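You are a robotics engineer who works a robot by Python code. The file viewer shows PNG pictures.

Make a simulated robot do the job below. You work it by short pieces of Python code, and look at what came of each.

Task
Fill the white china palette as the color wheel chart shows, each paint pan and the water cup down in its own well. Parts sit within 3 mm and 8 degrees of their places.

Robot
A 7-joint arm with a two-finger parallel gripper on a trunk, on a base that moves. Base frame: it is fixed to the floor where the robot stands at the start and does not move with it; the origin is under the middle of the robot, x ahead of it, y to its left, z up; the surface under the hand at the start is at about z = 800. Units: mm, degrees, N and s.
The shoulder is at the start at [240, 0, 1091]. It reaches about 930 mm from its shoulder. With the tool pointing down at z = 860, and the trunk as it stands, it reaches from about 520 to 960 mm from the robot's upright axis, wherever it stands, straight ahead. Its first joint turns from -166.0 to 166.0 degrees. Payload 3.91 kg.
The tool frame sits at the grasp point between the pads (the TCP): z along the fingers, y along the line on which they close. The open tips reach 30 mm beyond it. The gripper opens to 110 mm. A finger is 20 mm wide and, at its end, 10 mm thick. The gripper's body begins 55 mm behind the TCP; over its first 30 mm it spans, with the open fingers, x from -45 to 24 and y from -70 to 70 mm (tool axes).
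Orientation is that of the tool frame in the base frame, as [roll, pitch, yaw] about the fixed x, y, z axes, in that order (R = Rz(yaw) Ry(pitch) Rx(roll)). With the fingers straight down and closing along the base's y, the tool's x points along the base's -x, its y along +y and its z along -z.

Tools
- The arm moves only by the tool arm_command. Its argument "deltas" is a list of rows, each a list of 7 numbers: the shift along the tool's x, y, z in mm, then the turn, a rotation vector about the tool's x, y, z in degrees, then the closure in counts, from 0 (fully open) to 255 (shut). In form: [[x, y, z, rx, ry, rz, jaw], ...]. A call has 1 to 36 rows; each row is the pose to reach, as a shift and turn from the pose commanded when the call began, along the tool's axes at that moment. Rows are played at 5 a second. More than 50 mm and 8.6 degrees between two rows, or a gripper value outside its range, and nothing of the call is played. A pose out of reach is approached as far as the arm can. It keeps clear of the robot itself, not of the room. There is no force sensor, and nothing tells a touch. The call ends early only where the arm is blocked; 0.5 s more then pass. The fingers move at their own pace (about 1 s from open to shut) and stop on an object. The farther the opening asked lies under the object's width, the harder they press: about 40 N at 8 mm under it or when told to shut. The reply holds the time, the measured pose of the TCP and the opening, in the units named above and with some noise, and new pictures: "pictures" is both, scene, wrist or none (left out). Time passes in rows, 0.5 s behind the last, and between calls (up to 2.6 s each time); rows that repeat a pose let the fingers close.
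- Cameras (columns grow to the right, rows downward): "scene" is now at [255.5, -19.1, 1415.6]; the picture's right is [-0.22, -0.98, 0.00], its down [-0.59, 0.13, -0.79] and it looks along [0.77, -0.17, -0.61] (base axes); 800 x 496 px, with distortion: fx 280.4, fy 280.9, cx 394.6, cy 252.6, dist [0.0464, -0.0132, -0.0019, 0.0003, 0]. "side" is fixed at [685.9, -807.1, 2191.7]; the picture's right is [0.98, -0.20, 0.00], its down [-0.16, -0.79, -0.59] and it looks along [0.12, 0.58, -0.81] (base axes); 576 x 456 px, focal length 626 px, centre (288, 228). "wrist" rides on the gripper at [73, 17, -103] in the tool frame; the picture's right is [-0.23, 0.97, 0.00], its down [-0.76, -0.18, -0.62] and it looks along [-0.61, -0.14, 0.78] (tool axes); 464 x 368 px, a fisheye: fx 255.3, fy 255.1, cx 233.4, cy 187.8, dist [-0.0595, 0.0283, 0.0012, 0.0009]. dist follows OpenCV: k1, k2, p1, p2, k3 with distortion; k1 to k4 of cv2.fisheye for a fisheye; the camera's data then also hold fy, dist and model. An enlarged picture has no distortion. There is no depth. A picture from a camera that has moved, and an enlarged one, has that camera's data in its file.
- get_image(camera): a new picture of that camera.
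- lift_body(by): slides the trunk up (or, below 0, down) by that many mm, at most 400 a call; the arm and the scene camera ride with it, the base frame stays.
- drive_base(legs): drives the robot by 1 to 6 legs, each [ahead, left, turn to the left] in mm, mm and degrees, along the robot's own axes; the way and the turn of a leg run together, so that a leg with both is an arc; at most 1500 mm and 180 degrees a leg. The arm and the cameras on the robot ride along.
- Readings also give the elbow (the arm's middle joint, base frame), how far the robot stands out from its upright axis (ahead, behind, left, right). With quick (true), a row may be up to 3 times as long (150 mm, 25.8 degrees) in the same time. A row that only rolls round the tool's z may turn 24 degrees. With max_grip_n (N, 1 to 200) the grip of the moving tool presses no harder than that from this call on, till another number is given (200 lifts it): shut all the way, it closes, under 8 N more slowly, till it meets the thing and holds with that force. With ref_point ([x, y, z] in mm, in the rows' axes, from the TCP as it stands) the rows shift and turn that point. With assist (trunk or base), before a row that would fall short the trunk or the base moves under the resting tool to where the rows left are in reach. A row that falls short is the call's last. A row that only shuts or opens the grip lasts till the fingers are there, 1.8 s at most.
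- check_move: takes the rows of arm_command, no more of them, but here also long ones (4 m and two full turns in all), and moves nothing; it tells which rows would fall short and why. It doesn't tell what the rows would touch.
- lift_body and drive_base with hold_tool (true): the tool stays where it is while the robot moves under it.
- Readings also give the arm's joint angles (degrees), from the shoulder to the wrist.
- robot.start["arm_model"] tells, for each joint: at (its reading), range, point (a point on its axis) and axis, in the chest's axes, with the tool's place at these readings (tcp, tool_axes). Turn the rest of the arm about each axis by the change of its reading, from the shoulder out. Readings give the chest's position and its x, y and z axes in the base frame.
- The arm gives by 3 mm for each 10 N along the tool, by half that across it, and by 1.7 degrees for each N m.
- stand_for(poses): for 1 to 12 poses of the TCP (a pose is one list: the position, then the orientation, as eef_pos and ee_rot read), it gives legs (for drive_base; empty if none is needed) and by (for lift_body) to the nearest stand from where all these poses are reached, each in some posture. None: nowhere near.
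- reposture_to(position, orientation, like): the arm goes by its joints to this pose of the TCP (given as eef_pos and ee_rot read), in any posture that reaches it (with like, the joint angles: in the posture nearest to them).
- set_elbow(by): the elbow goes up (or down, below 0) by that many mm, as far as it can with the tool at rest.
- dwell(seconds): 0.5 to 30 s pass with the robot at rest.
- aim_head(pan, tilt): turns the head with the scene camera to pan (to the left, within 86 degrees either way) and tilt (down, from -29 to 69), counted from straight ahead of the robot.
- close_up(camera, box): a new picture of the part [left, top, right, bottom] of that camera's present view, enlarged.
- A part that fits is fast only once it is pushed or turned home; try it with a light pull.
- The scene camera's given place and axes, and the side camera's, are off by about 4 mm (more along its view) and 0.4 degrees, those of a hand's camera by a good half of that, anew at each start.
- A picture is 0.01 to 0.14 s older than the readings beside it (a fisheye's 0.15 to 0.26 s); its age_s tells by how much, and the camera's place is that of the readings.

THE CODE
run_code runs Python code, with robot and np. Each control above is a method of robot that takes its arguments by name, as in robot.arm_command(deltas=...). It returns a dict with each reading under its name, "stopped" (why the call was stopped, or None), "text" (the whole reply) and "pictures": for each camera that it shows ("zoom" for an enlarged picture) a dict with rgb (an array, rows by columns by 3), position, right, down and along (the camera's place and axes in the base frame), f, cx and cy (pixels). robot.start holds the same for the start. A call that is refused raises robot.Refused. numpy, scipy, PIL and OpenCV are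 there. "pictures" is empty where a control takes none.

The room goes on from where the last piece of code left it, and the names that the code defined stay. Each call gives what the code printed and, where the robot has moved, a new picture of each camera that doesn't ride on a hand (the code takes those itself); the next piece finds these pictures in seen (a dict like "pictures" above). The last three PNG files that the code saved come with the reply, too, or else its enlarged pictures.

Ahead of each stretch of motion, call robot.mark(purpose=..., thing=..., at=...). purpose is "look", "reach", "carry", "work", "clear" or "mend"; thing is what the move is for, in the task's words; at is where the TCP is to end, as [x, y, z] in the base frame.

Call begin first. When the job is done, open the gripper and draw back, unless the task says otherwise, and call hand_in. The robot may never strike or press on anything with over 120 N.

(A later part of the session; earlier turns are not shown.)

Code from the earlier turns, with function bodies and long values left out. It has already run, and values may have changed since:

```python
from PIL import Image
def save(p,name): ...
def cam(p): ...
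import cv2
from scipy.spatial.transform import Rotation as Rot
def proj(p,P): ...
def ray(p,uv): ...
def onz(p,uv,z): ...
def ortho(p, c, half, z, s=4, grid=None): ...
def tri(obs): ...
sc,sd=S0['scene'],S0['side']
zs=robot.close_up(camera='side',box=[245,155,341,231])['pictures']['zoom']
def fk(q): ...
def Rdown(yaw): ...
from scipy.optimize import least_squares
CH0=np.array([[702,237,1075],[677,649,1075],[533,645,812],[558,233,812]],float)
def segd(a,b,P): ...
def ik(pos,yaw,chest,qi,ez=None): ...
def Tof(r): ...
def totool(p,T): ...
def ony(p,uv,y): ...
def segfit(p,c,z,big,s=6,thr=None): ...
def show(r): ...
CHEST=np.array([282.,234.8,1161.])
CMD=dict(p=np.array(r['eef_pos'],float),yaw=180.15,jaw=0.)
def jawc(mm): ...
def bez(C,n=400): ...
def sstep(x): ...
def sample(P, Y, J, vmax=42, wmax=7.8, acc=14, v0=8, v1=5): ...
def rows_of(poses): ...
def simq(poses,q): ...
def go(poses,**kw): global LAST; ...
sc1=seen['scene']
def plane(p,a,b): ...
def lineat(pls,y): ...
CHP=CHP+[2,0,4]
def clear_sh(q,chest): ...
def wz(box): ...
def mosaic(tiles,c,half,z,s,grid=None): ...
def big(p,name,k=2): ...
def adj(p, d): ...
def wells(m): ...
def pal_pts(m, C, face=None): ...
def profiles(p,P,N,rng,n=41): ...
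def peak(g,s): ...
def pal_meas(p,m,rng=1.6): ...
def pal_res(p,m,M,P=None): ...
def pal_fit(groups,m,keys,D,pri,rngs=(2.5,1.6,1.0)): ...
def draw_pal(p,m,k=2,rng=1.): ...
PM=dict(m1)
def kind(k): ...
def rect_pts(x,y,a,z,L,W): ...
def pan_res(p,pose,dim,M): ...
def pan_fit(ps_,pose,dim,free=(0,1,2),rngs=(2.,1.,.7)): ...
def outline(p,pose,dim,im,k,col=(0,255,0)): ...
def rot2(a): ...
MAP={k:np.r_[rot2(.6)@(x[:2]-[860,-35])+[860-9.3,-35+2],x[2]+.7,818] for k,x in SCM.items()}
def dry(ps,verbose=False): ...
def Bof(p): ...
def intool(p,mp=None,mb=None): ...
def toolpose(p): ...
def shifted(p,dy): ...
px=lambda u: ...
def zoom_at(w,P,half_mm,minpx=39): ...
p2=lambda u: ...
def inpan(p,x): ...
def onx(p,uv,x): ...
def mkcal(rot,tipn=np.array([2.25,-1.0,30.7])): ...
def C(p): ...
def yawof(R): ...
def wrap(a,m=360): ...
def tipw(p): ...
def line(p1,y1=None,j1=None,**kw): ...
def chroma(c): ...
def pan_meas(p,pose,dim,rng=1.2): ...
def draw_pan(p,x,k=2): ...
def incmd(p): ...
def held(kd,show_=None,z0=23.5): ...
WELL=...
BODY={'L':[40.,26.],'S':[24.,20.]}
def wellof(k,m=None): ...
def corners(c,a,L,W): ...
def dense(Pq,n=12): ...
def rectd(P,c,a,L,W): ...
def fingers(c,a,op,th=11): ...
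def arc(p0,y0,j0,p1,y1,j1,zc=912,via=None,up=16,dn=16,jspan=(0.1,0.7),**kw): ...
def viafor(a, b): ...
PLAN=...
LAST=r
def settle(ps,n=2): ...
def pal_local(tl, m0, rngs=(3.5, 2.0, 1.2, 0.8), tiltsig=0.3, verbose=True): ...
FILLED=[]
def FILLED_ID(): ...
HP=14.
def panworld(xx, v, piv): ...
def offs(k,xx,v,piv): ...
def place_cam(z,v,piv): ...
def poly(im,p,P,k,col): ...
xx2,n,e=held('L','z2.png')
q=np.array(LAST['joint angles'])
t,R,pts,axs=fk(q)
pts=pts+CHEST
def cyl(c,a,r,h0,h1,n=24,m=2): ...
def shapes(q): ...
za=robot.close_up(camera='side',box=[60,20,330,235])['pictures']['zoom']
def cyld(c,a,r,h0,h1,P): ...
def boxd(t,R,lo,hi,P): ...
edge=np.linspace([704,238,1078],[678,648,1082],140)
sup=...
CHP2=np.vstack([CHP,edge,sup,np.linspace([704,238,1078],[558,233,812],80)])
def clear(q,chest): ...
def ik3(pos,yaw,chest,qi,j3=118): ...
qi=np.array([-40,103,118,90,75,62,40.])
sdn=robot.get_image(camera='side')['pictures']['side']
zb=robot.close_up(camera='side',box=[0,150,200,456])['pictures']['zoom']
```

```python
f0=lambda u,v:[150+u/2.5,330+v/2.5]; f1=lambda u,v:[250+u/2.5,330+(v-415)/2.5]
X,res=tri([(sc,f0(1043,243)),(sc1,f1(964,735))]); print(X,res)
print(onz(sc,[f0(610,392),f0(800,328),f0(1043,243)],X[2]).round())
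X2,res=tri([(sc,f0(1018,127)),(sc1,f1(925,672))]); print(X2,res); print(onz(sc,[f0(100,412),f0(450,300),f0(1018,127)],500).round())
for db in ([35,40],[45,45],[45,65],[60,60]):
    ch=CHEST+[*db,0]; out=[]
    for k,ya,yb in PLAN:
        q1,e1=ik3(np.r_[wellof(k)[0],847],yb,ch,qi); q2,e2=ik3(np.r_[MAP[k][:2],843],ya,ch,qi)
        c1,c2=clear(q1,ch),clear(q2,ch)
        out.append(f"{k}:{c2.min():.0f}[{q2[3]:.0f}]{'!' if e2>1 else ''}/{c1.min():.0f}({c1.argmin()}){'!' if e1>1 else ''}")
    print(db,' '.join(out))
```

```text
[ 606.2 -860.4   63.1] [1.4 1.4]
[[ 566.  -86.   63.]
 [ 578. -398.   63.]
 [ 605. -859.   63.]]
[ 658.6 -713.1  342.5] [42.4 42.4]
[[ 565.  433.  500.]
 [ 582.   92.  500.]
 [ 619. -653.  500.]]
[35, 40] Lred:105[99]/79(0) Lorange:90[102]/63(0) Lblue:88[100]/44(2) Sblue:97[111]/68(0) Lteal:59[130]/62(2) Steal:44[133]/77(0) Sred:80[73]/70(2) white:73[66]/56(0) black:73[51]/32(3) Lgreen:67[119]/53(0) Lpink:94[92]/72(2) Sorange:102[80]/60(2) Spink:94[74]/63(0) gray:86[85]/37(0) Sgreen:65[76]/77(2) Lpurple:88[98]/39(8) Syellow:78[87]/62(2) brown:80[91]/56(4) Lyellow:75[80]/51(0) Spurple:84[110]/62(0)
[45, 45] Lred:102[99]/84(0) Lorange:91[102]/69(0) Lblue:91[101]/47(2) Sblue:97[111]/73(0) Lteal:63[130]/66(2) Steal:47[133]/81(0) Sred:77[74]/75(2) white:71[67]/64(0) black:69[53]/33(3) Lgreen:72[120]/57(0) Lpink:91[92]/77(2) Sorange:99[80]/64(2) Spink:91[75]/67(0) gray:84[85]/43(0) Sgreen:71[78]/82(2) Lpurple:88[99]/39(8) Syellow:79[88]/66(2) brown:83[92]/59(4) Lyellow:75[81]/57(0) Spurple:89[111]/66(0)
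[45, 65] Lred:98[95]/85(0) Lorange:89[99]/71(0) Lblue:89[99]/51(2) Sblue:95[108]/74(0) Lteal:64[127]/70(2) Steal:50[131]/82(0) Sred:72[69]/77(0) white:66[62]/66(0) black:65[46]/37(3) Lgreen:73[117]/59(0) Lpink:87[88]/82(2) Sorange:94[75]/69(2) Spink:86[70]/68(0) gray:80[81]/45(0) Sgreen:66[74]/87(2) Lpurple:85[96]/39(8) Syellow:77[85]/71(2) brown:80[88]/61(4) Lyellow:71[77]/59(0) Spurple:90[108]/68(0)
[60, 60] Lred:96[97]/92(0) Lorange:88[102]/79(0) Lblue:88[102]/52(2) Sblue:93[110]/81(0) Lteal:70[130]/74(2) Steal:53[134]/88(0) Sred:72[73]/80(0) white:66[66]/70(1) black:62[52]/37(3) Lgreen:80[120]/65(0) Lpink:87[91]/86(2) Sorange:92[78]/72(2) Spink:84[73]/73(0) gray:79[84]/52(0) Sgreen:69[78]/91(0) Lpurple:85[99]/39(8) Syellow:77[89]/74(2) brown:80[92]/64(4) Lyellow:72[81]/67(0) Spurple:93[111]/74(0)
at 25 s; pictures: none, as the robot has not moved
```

```python
PM.update(x=924.7,y=305.0,zf=809.4)
def occl(C0,P,t,R,lo,hi):
    o=(C0-t)@R; d=(P-t)@R-o; d=np.where(np.abs(d)<1e-9,1e-9,d); a=(lo-o)/d; b=(hi-o)/d
    tn=np.minimum(a,b).max(1); tf=np.maximum(a,b).min(1); return (tn<tf)&(tn<1)&(tf>0)
def Rz3(a): R=np.eye(3); R[:2,:2]=rot2(a); return R
def pal_visible(C0,P,N,ID,m,kd):
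    W=wells(m); names=[(a,b) for a,b,*_ in W]; vis=np.ones(len(P),bool)
    for k in FILLED:
        if k not in WELL: continue
        i=names.index(WELL[k]); _,_,c,th,L,Wd=W[i]; b=np.array(BODY[kind(k)])/2
        vis&=~((ID==i)&(((P[:,:2]-c)*N[:,:2]).sum(1)<0))
        vis&=~occl(C0,P+N*.4,np.r_[c,m['zf']],Rz3(th),np.r_[-b-.7,0],np.r_[b+.7,15.])
    Rt=Rdown(CMD['yaw']); op=LAST['opening']/2
    if kd in BODY: b=np.array(BODY[kd])/2; vis&=~occl(C0,P,CMD['p'],Rt,np.r_[-b-[2.5,1],22],np.r_[b+[2.5,1],38.])
    elif kd=='cup': vis&=~occl(C0,P,CMD['p'],Rt,np.array([-23,-23,CUPZ[0]]),np.array([23,23,CUPZ[1]]))
    vis&=~occl(C0,P,CMD['p'],Rt,np.array([-11,op-1,-60]),np.array([11,op+12,31.]))&~occl(C0,P,CMD['p'],Rt,np.array([-11,-op-12,-60]),np.array([11,-op+1,31.]))
    vis&=~occl(C0,P,CMD['p'],Rt,np.array([-45,-75,-100]),np.array([20,75,-52.]))
    return vis
TB=([40,85,185,225],[160,75,295,220],[270,55,425,205],[70,0,240,115],[220,0,400,100])
def pal_local(kd,m0=None,v0=None,rngs=(3.,2.,1.2,.8),tiltsig=.3,tl=None,out=None):
    m0=m0 or PM; tl=tl or [wz(b) for b in TB]
    G=[incmd(t) for t in tl]; piv=CMD['p']+[0,0,-40]
    for p in G: p['_f']=p['rgb'].astype(np.float32)
    def cams(v):
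        R=Rot.from_rotvec(np.radians(v[3:])).as_matrix(); o=[]
        for p in G:
            q=dict(p); q['position']=piv+v[:3]+R@(p['position']-piv)
            for k in('right','down','along'): q[k]=R@p[k]
            o.append(q)
        return o
    v=np.zeros(6) if v0 is None else np.array(v0,float)
    for rg in rngs:
        cs=cams(v); Ms=[pal_meas(p,m0,rg) for p in cs]; P,N,_,ID=pal_pts(m0,None,Ms[0]['face'])
        vis=pal_visible(cs[0]['position'],P,N,ID,m0,kd)
        for M in Ms: M['ok']&=vis; M['w']=1/np.sqrt(1+(np.linalg.norm(P[:,:2]-piv[:2],axis=1)/70)**2)
        f=lambda v:np.concatenate([pal_res(p,m0,M,P)*M['w'][M['ok']]/.1 for p,M in zip(cams(v),Ms)]+[v/[3,3,3,tiltsig,tiltsig,1]])
        s=least_squares(f,v,loss='cauchy',f_scale=max(1,rg*2)); v=s.x
    n=len(s.fun)-6; e=np.median(np.abs(s.fun))*.1; sd_=np.sqrt(np.diag(np.linalg.inv(s.jac.T@s.jac)))
    print('  palette: hand off',v.round(2),'n',n,'med',round(e,3),'sd',sd_[:3].round(2))
    if out: Image.fromarray(np.hstack([draw_pal(p,m0,1) for p in cams(v)[:3]])).save(out)
    return dict(v=v,piv=piv,n=n,e=e,sd=sd_,tl=tl,cams=cams(v))
F=pal_local('L'); print(offs('Lred',xx2,F['v'],F['piv']))
OPEN={'L':36.,'S':30.}; ZG=843.6
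def yawnear(a,ref): return ref+wrap(a-ref,180)
def pick(k,yref,zc=905,release=True,run=True,dz=0):
    x=MAP[k]; p1=np.r_[x[:2],ZG+dz]; y1=yawnear(x[2],yref); op=OPEN[kind(k)]
    rel=max(op,LAST['opening']+7.5) if release else op
    if release and rel>op: rel=max(rel,op+4)
    if release and LAST['opening']<22: rel=30.
    ps=arc(CMD['p'],CMD['yaw'],jawc(rel),p1,y1,jawc(op),zc=zc,via=viafor(CMD['p'],p1),up=12,dn=20,v0=6,v1=2.5)
    ps=ps+[ps[-1],(p1,y1,255.)]
    if dry(ps)<22: print('NOT RUN'); return None
    if not run: return ps
    if release:
        robot.mark(purpose='clear',thing=NAME[FILLED[-1]],at=[float(a) for a in CMD['p']+[0,0,30]])
        ps=[(CMD['p'].copy(),CMD['yaw'],jawc(rel))]+ps
    robot.mark(purpose='reach',thing=NAME[k],at=[float(a) for a in p1])
    return go(ps)
NAME={k:({'L':'large ','S':'small '}[k[0]]+k[1:] if k[0] in 'LS' else 'small '+k)+' paint pan' for k in MAP}; NAME['cup']='water cup'
ps=pick('Lorange',256,run=False)
for p,y,j in ps: print(p.round(1),round(y,1),round(j))
```

```text
palette: hand off [-1.68  0.79  0.75 -0.28  0.09 -0.09] n 271 med 0.04 sd [0.04 0.03 0.03]
(array([ 0.47097674, -0.35589693, -0.43698664]), np.float64(-0.00984346172538153))
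dry: n 16 chart 77.0 shelf 123 qend [ -2. 102. 117. 103.  83.  61.   8.] every row is in reach
[926.8 205.4 859.3] 270.6 172
[922.3 197.9 883. ] 270.0 172
[904.9 169.3 900.4] 268.8 172
[883.7 134.6 904.9] 267.3 172
[862.4  99.6 905. ] 265.7 172
[841.1  64.6 905. ] 263.9 172
[819.8  29.6 905. ] 262.1 172
[798.5  -5.4 905. ] 260.3 172
[777.2 -40.4 904.6] 258.7 172
[757.5 -72.9 899.3] 257.4 172
[743.5 -95.8 885.3] 256.5 172
[ 739.  -103.2  865. ] 256.1 172
[ 739.  -103.3  850.3] 256.1 172
[ 739.  -103.3  843.6] 256.1 172
[ 739.  -103.3  843.6] 256.1 172
[ 739.  -103.3  843.6] 256.1 255
at 25 s; pictures: scene, side, 102_zoom.png, 103_zoom.png, 104_zoom.png
```

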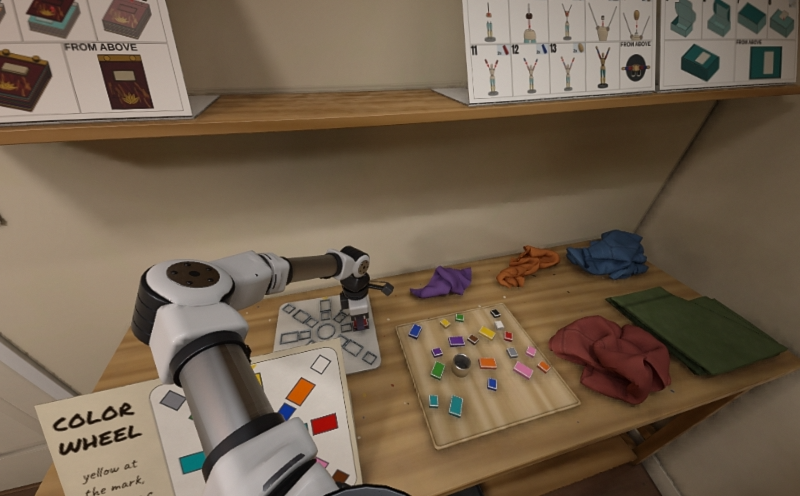

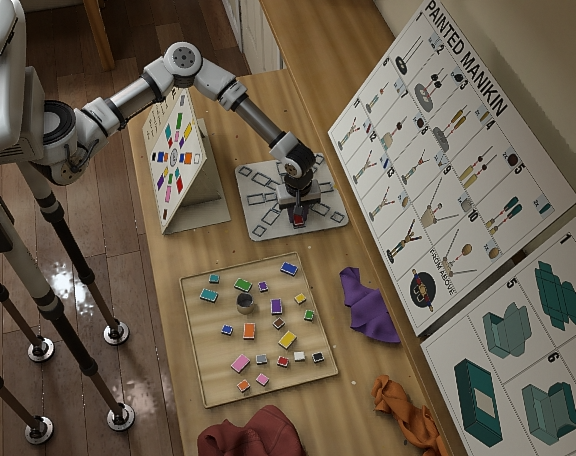

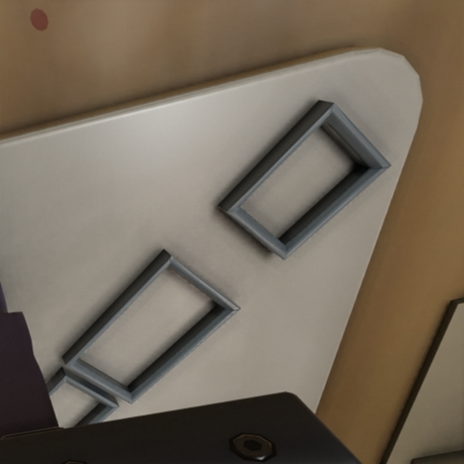

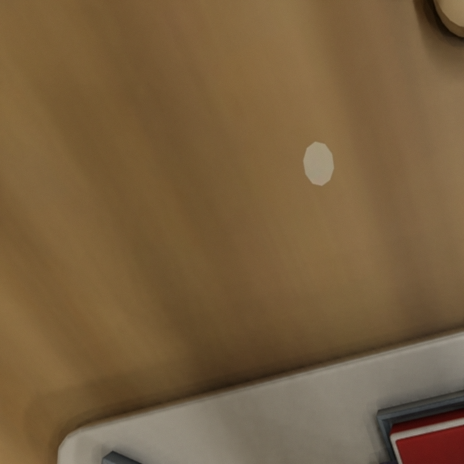

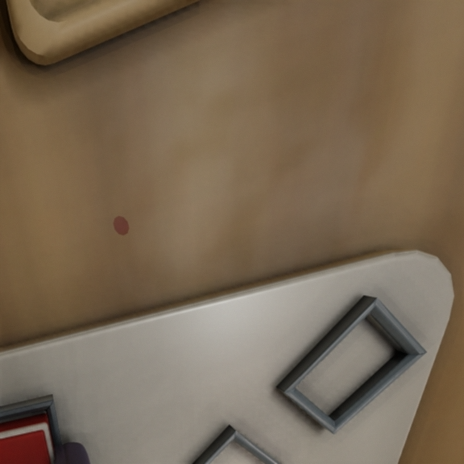

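```python
def release(k,op,F=None,img=None):
    robot.mark(purpose='clear',thing=NAME[k],at=[float(a) for a in CMD['p']])
    go([(CMD['p'].copy(),CMD['yaw'],jawc(op))])
    if k not in FILLED: FILLED.append(k)
    if k=='cup': return
    xx,n,e=held(kind(k),img); G=pal_local(kind(k),v0=None if F is None else F['v'],rngs=(1.5,1,.8)); d,da=offs(k,xx,G['v'],G['piv'])
    print('  released',k,'pan off well',(-d).round(2),round(-da,2),'n',n,round(e,2)); SEAT[k]=(-d,-da); return -d
SEAT={}
def pick(k,yref,zc=905,dz=0,img='z1.png'):
    x=MAP[k]; p1=np.r_[x[:2],ZG+dz]; y1=yawnear(x[2],yref); op=OPEN[kind(k)]
    ps=arc(CMD['p'],CMD['yaw'],CMD['jaw'],p1,y1,jawc(op),zc=zc,via=viafor(CMD['p'],p1),up=14,dn=22,v0=6,v1=2.5,jspan=(.1,.4))
    ps=ps+[ps[-1],(p1,y1,255.)]
    if dry(ps)<22: print('NOT RUN'); return None
    robot.mark(purpose='reach',thing=NAME[k],at=[float(a) for a in p1])
    go(ps)
    xx,n,e=held(kind(k),img); print('  held',k,xx[:4].round(2),'n',n,round(e,2)); return xx
d=release('Lred',36,F,'z2.png')
if abs(d[2])<1.2: xx=pick('Lorange',256)
```

```text
n 1 stop None t 26.0 err [ 0.2  1.2 -0.6] rot [180.0, 0.3, -89.5] cmdyaw 270.6 open 36.1 q [-36. 101. 119.  90.  77.  62.  41.] elb [688.2, 419.5, 1212.7] ch [282.0, 237.1, 1161.0] clr 70.0
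  palette: hand off [-1.46  2.46  0.62  0.22  0.01 -0.03] n 265 med 0.036 sd [0.05 0.03 0.03]
  released Lred pan off well [-0.41  0.42 -0.05] 0.04 n 36 0.04
dry: n 16 chart 77.0 shelf 123 qend [ -2. 102. 117. 103.  83.  61.   8.] every row is in reach
n 16 stop None t 30.4 err [-0.4  1.3 -0.6] rot [-179.8, 0.2, -103.8] cmdyaw 256.1 open 25.2 q [ -2. 102. 117. 103.  83.  61.   7.] elb [738.5, 215.9, 1216.7] ch [282.0, 237.1, 1160.5] clr 82.0
  held Lorange [-0.31  0.12 -0.18 23.12] n 32 0.02
at 30 s; pictures: scene, side, z2.png, z1.png
```

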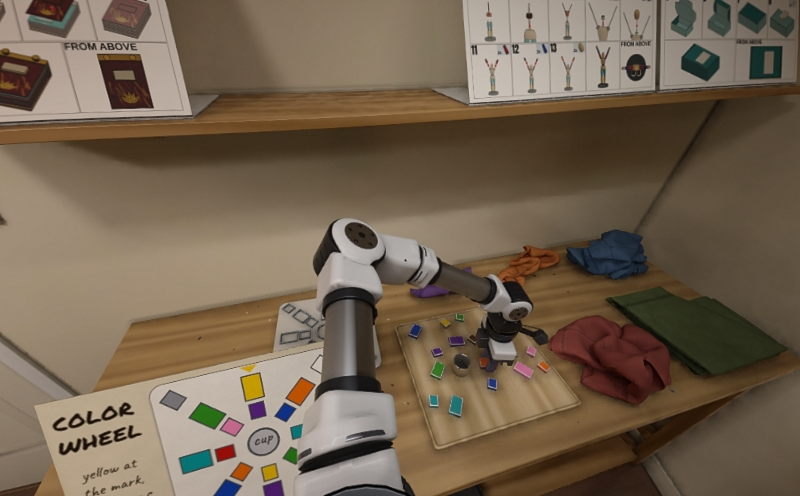

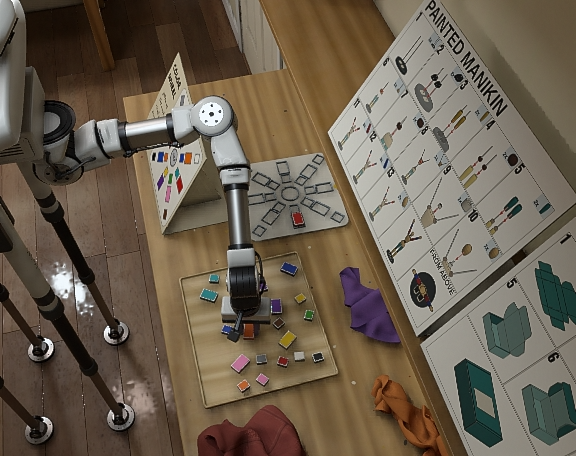

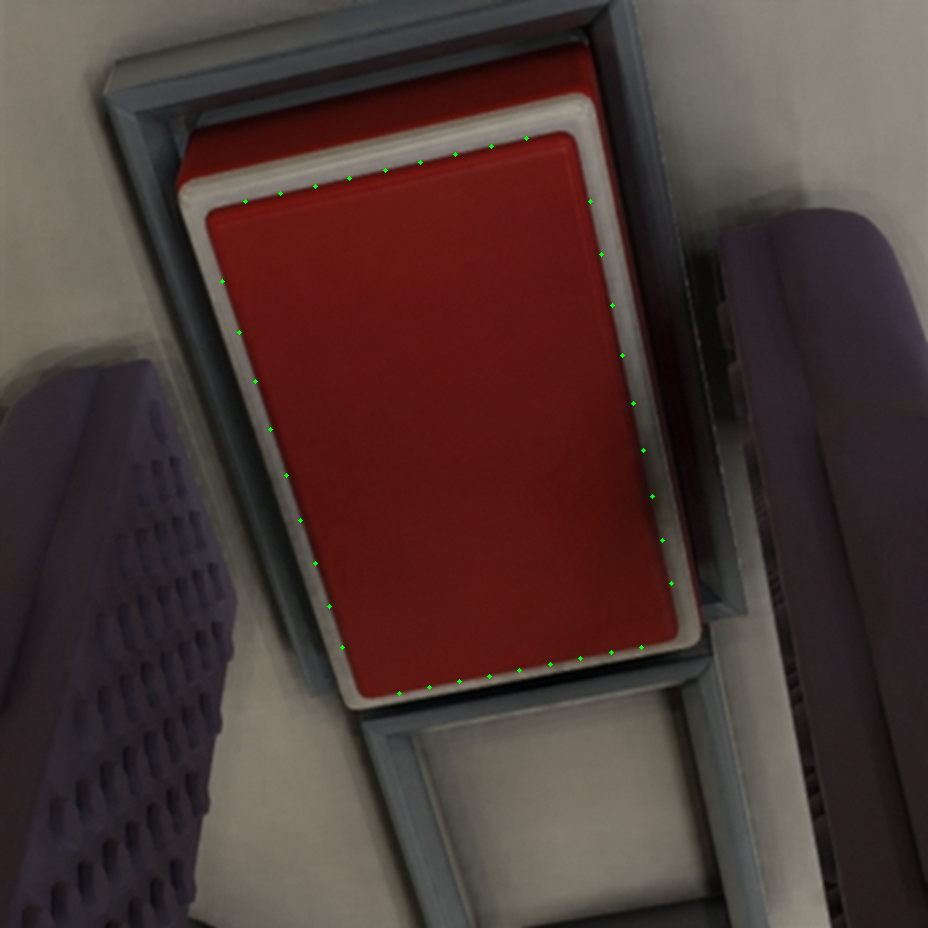

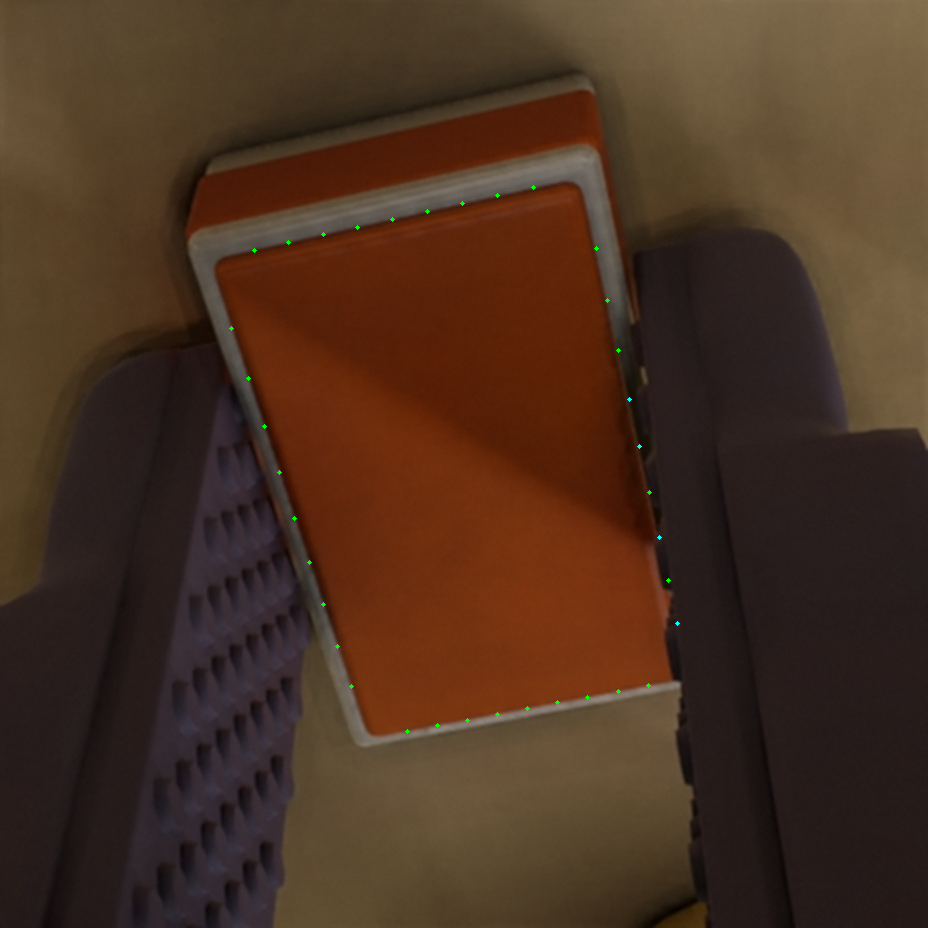

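```python
k='Lorange'; c,th=wellof(k)
robot.mark(purpose='carry',thing=NAME[k],at=[float(c[0]),float(c[1]),847.])
r0=go(line(CMD['p']+[0,0,58],vmax=25,acc=12,v0=6,v1=8))
r=robot.drive_base(legs=[[35,55,0]]); show(r); LAST=r; print(r0['chest axes'],r['chest axes'])
c0,c1=np.array(r0['chest position']),np.array(r['chest position'])
dyaw=np.degrees(r['chest axes'][0][1]-r0['chest axes'][0][1])
newp=c1+Rz3(dyaw)@(CMD['p']-c0); newp[2]=CMD['p'][2]
print(newp,np.array(r['eef_pos'])-np.array(r0['eef_pos']),newp-CMD['p'],dyaw)
CMD['p']=newp; CMD['yaw']+=dyaw; CHEST=c1.copy()
HOV=9.
def carry(k,yref,xx,zc=908,**kw):
    c,th=wellof(k); y1=yawnear(th,yref)+xx[2]; off=Rdown(y1)@[xx[0],xx[1],xx[3]+HP]
    p1=np.r_[c,PM['zf']+HOV]-off
    a=dict(up=14,dn=24,v0=6,v1=2.); a.update(kw)
    ps=settle(arc(CMD['p'],CMD['yaw'],255,p1,y1,255,zc=zc,via=viafor(CMD['p'],p1),**a))
    if dry(ps)<22: print('NOT RUN'); return None
    robot.mark(purpose='carry',thing=NAME[k],at=[float(a) for a in p1-[0,0,HOV]])
    go(ps); return look(k)
def look(k,F0=None,img='z1.png'):
    xx,n,e=held(kind(k),img); F=pal_local(kind(k),v0=None if F0 is None else F0['v']); d,da=offs(k,xx,F['v'],F['piv'])
    print('  held',xx[:4].round(2),n,round(e,2),'to go',d.round(2),round(da,2)); F.update(xx=xx,d=d,da=da,np=n); VLOG.append((k,CMD['p'].copy(),CMD['yaw'],F['v'].copy(),LAST['time'])); return F
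VLOG=[]
F=carry(k,315,xx,up=1)
```

```text
n 4 stop None t 31.6 err [0.2 0.5 1.4] rot [-179.8, 0.2, -103.8] cmdyaw 256.1 open 25.2 q [ -4. 107. 112. 105.  78.  66.   9.] elb [731.3, 228.8, 1253.0] ch [282.0, 237.1, 1160.5] clr 111.0
{'stopped': None, 'time': 33.0, 'eef_pos': [774.4, -48.8, 902.5], 'ee_rot': [-180.0, 0.3, -103.6], 'opening': 25.2, 'joint angles': [-3.9, 106.9, 111.9, 104.7, 78.0, 65.5, 8.9], 'elbow': [766.6, 280.9, 1252.3], 'robot x, y, heading': [176.6, 287.6, 0.3], 'chest position': [317.1, 289.8, 1158.9]}
[[1.0, 0.0016, 0.0001], [-0.0016, 1.0, 0.0], [-0.0001, 0.0, 1.0]] [[1.0, 0.0038, -0.0003], [-0.0038, 1.0, -0.0003], [0.0003, 0.0003, 1.0]]
[774.84830333 -49.54888144 901.6       ] [35.2 54.  -0.5] [35.84767469 53.70622423  0.        ] 0.1260507149287811
dry: n 15 chart 78.0 shelf 92 qend [-30. 102. 120.  82.  72.  63.   0.] every row is in reach
n 15 stop None t 36.1 err [-2.3  1.6  3.7] rot [-179.7, 0.1, -44.6] cmdyaw 315.3 open 25.2 q [-30. 102. 120.  82.  73.  63.  -0.] elb [739.3, 441.4, 1219.2] ch [317.0, 289.8, 1159.0] clr 78.0
  palette: hand off [-1.32 -0.1  -1.31  0.1  -0.04 -1.56] n 30 med 0.084 sd [0.09 0.1  0.39]
  held [-0.33  0.08 -0.11 23.12] 33 0.05 to go [ 1.3   0.05 -7.68] 1.62
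at 36 s; pictures: scene, side, z1.png
```

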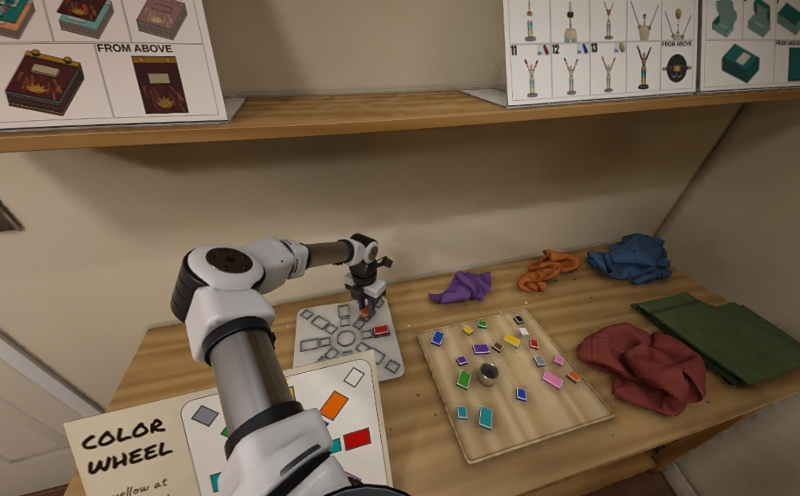

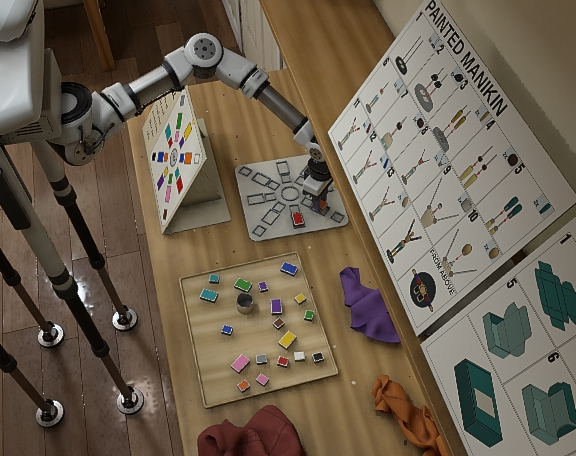

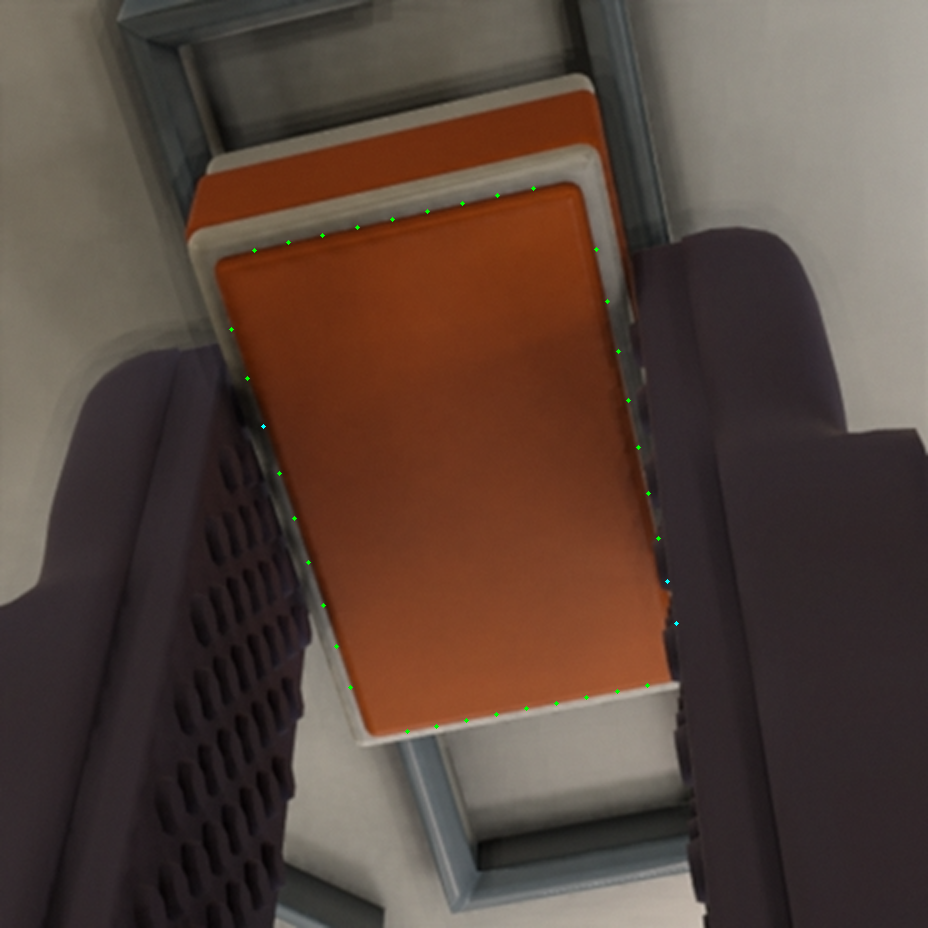

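```python
def look(k,F0=None,img='z1.png'):
    xx,n,e=held(kind(k),img) if k!='cup' else heldcup(img)
    w=robot.get_image(camera='wrist')['pictures']['wrist']; t,R=toolpose(w)
    er=((np.array(LAST['eef_pos'])+t)/2-CMD['p'])+ROFF; tl=[wz(b) for b in TB]; best=None
    for dv in ([0,0,0],[2,0,0],[-2,0,0],[0,2,0],[0,-2,0],[0,0,3],[0,0,-3]):
        F=pal_local(kind(k) if k!='cup' else 'cup',v0=np.r_[er+dv,0,0,0],tl=tl,rngs=(2.5,1.6,1.,.8))
        if best is None or F['n']>best['n']: best=F
        if F['n']>130 and F['e']<.08: break
    F=best; d,da=offs(k,xx,F['v'],F['piv'])
    print('  held',xx[:4].round(2),n,round(e,2),'to go',d.round(2),round(da,2),'readings',(er-ROFF).round(1)); F.update(xx=xx,d=d,da=da,np=n,er=er-ROFF); VLOG.append((k,CMD['p'].copy(),CMD['yaw'],F['v'].copy(),er-ROFF,LAST['time'])); return F
ROFF=np.array([-1.3,0.5,1.0]); VLOG=[]
F=look(k)
Image.fromarray(np.hstack([draw_pal(p,PM,1) for p in F['cams'][:3]])).save('z2.png')
```

```text
palette: hand off [-4.49  0.89  6.1  -0.4  -1.09 -0.54] n 77 med 0.07 sd [0.09 0.09 0.18]
  palette: hand off [-3.55  0.5   7.16 -0.51 -0.75 -0.78] n 77 med 0.095 sd [0.09 0.06 0.13]
  palette: hand off [-4.83  1.19  5.27  0.06 -0.41 -0.23] n 79 med 0.058 sd [0.07 0.06 0.13]
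  palette: hand off [-3.76  2.26  2.84  0.79  0.21  0.61] n 99 med 0.067 sd [0.11 0.08 0.19]
  palette: hand off [-3.62  0.54  7.04 -0.5  -0.75 -0.74] n 78 med 0.1 sd [0.11 0.07 0.15]
  palette: hand off [-3.55  0.54  7.07 -0.48 -0.7  -0.75] n 76 med 0.1 sd [0.1  0.07 0.16]
  palette: hand off [-3.14  2.09  3.73  0.4   0.3   0.45] n 86 med 0.058 sd [0.08 0.09 0.23]
  held [-0.33  0.08 -0.12 23.12] 33 0.05 to go [  3.73  -2.26 -11.83] -0.55 readings [-1.1  0.8  3.5]
at 36 s; pictures: z1.png, z2.png
```

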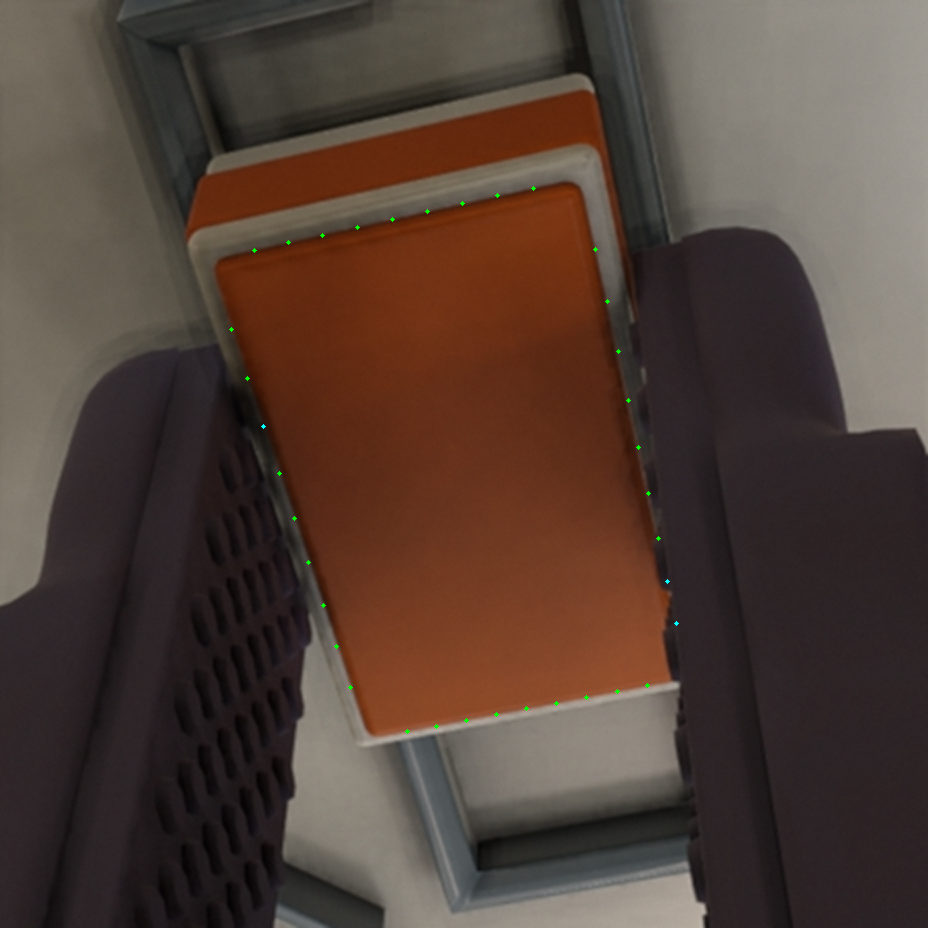

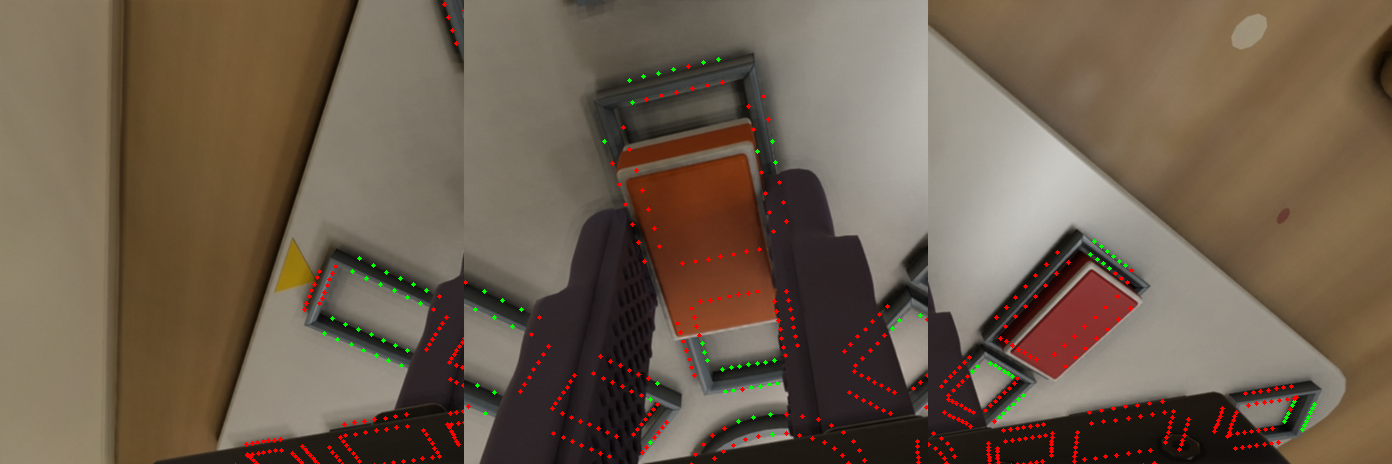

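```python
def side_check():
    z=robot.close_up(camera='side',box=[245,155,341,231])['pictures']['zoom']
    m,D=pal_fit([[z]],dict(PM,x=921.9,y=303.3,a=.55,zf=806.),['x','y','a'],np.zeros((1,6)),np.full((1,6),.001),rngs=(2.5,1.5,1.)); return np.round([m[k] for k in('x','y','a')],2)
m,D=pal_fit([[zs]],dict(PM,x=921.9,y=303.3,a=.55,zf=806.),['x','y','a'],np.zeros((1,6)),np.full((1,6),.001),rngs=(2.5,1.5,1.)); print('start',np.round([m[k] for k in('x','y','a')],2),'now',side_check())
def coarse(tl,kd,tilt,c0,R_=7):
    piv=CMD['p']+[0,0,-40]; Rr=Rot.from_rotvec(np.radians(tilt)).as_matrix(); G=[]
    for t in tl:
        p=incmd(t); q=dict(p); q['position']=piv+Rr@(p['position']-piv)
        for k in('right','down','along'): q[k]=Rr@p[k]
        G.append(q)
    P,N,face,ID=pal_pts(PM,G[0]['position']+c0); vis=pal_visible(G[0]['position']+c0,P,N,ID,PM,kd); P,N=P[vis],N[vis]
    g=np.arange(-R_,R_+.1,1.); D=np.stack(np.meshgrid(g,g,g,indexing='ij'),-1).reshape(-1,3)+c0; S=np.zeros(len(D))
    for p in G:
        im=cv2.GaussianBlur(p['rgb'].astype(np.float32),(0,0),1.5); f=np.log(im[...,0]+10); uv=proj(p,P-c0)
        k=(uv.min(1)>15)&(uv.max(1)<449)&((P-p['position'])@p['along']>10)
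        if k.sum()==0: continue
        A=proj(p,(P+N*.8)[k][None]-D[:,None]).astype(np.float32); B=proj(p,(P-N*.8)[k][None]-D[:,None]).astype(np.float32)
        S+=np.clip(cv2.remap(f,A[...,0],A[...,1],cv2.INTER_LINEAR,borderMode=cv2.BORDER_REPLICATE)-cv2.remap(f,B[...,0],B[...,1],cv2.INTER_LINEAR,borderMode=cv2.BORDER_REPLICATE),-.35,.35).sum(1)
    return D[S.argmax()]
def look(k,F0=None,img='z1.png'):
    kd=kind(k) if k!='cup' else 'cup'
    xx,n,e=held(kd,img) if k!='cup' else heldcup(img)
    w=robot.get_image(camera='wrist')['pictures']['wrist']; t,R=toolpose(w); t2,R2=Tof(LAST); Rc=Rdown(CMD['yaw'])
    tilt=(Rot.from_matrix(R@Rc.T).as_rotvec(degrees=True)+Rot.from_matrix(R2@Rc.T).as_rotvec(degrees=True))/2
    er=(t+t2)/2-CMD['p']; tl=[wz(b) for b in TB]
    c0=coarse(tl,kd,tilt,er+ROFF,R_=5)
    F=pal_local(kd,v0=np.r_[c0,tilt],tl=tl,rngs=(1.6,1.2,1.,.8)); d,da=offs(k,xx,F['v'],F['piv'])
    print('  held',xx[:4].round(2),n,round(e,2),'to go',d.round(2),round(da,2),'readings',er.round(1),tilt.round(2)); F.update(xx=xx,d=d,da=da,np=n,er=er); VLOG.append((k,CMD['p'].copy(),CMD['yaw'],F['v'].copy(),er,LAST['time'])); return F
VLOG=[]
F=look(k)
Image.fromarray(np.hstack([draw_pal(p,PM,2) for p in F['cams'][1:3]])).save('z2.png')
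```

```text
n 882 med 0.09047154655435806
n 663 med 0.08541898038974262
start [922.5  304.78   0.55] now [922.48 304.78   0.55]
  palette: hand off [-4.9   1.24  5.27 -0.02 -0.47 -0.21] n 85 med 0.054 sd [0.06 0.05 0.12]
  held [-0.33  0.08 -0.12 23.12] 33 0.05 to go [  4.9   -1.29 -14.26] 0.27 readings [-1.1  0.8  3.5] [ 0.24 -0.18  0.12]
at 36 s; pictures: z1.png, z2.png
```

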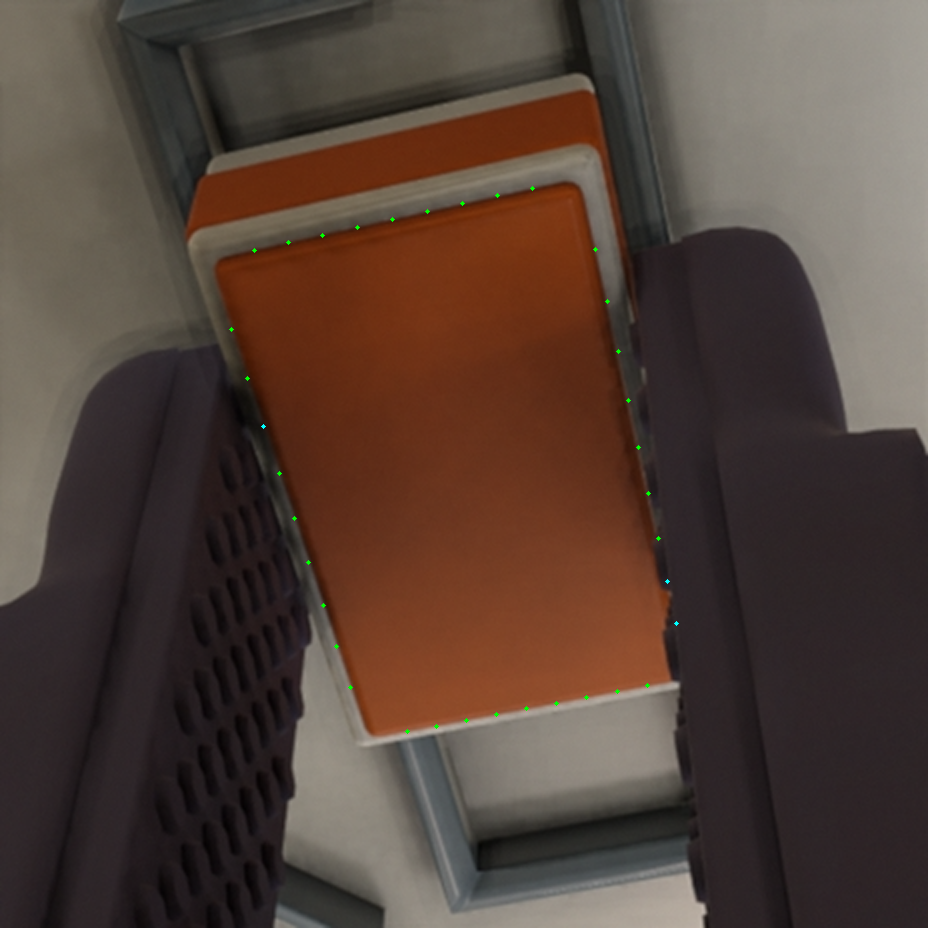

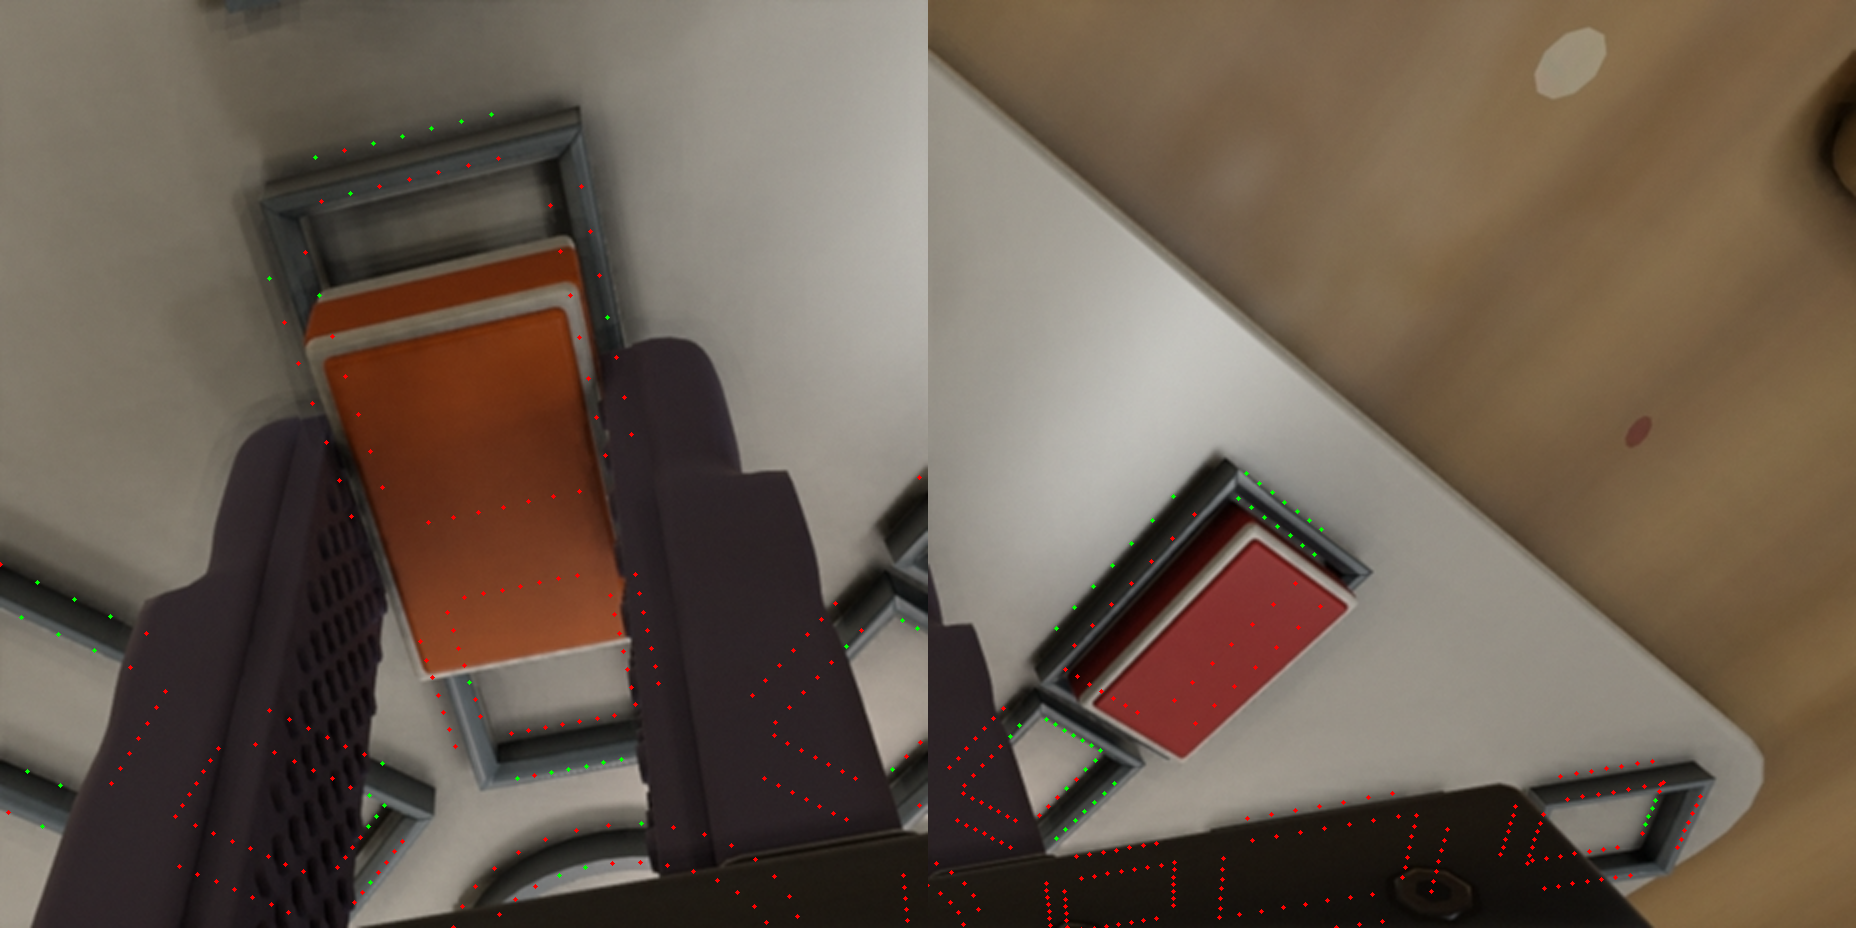

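```python
tl=F['tl']; print([(t['rgb'].shape,t['f']) for t in tl])
c0=coarse(tl,'L',np.array([.24,-.18,.12]),np.array([-3,2,4.]),R_=7); print(c0)
F1=pal_local('L',v0=np.r_[c0,.24,-.18,.12],tl=tl,rngs=(1.6,)); 
F2=pal_local('L',v0=np.r_[c0,.24,-.18,.12],tl=tl[:3],rngs=(1.6,1.2,1.,.8)); 
Image.fromarray(np.hstack([draw_pal(p,PM,2) for p in F['cams'][3:5]])).save('z1.png')
Image.fromarray(np.hstack([draw_pal(p,PM,2) for p in F2['cams'][:2]])).save('z2.png')
```

```text
[((464, 464, 3), 526.4), ((464, 464, 3), 738.1), ((464, 464, 3), 472.6), ((464, 464, 3), 435.3), ((464, 464, 3), 410.2)]
[-6.  2.  4.]
  palette: hand off [-4.93  1.25  5.27 -0.04 -0.55 -0.22] n 76 med 0.055 sd [0.05 0.04 0.11]
  palette: hand off [-4.49  0.92  5.98 -0.3  -0.88 -0.46] n 54 med 0.056 sd [0.12 0.12 0.22]
at 36 s; pictures: z1.png, z2.png
```

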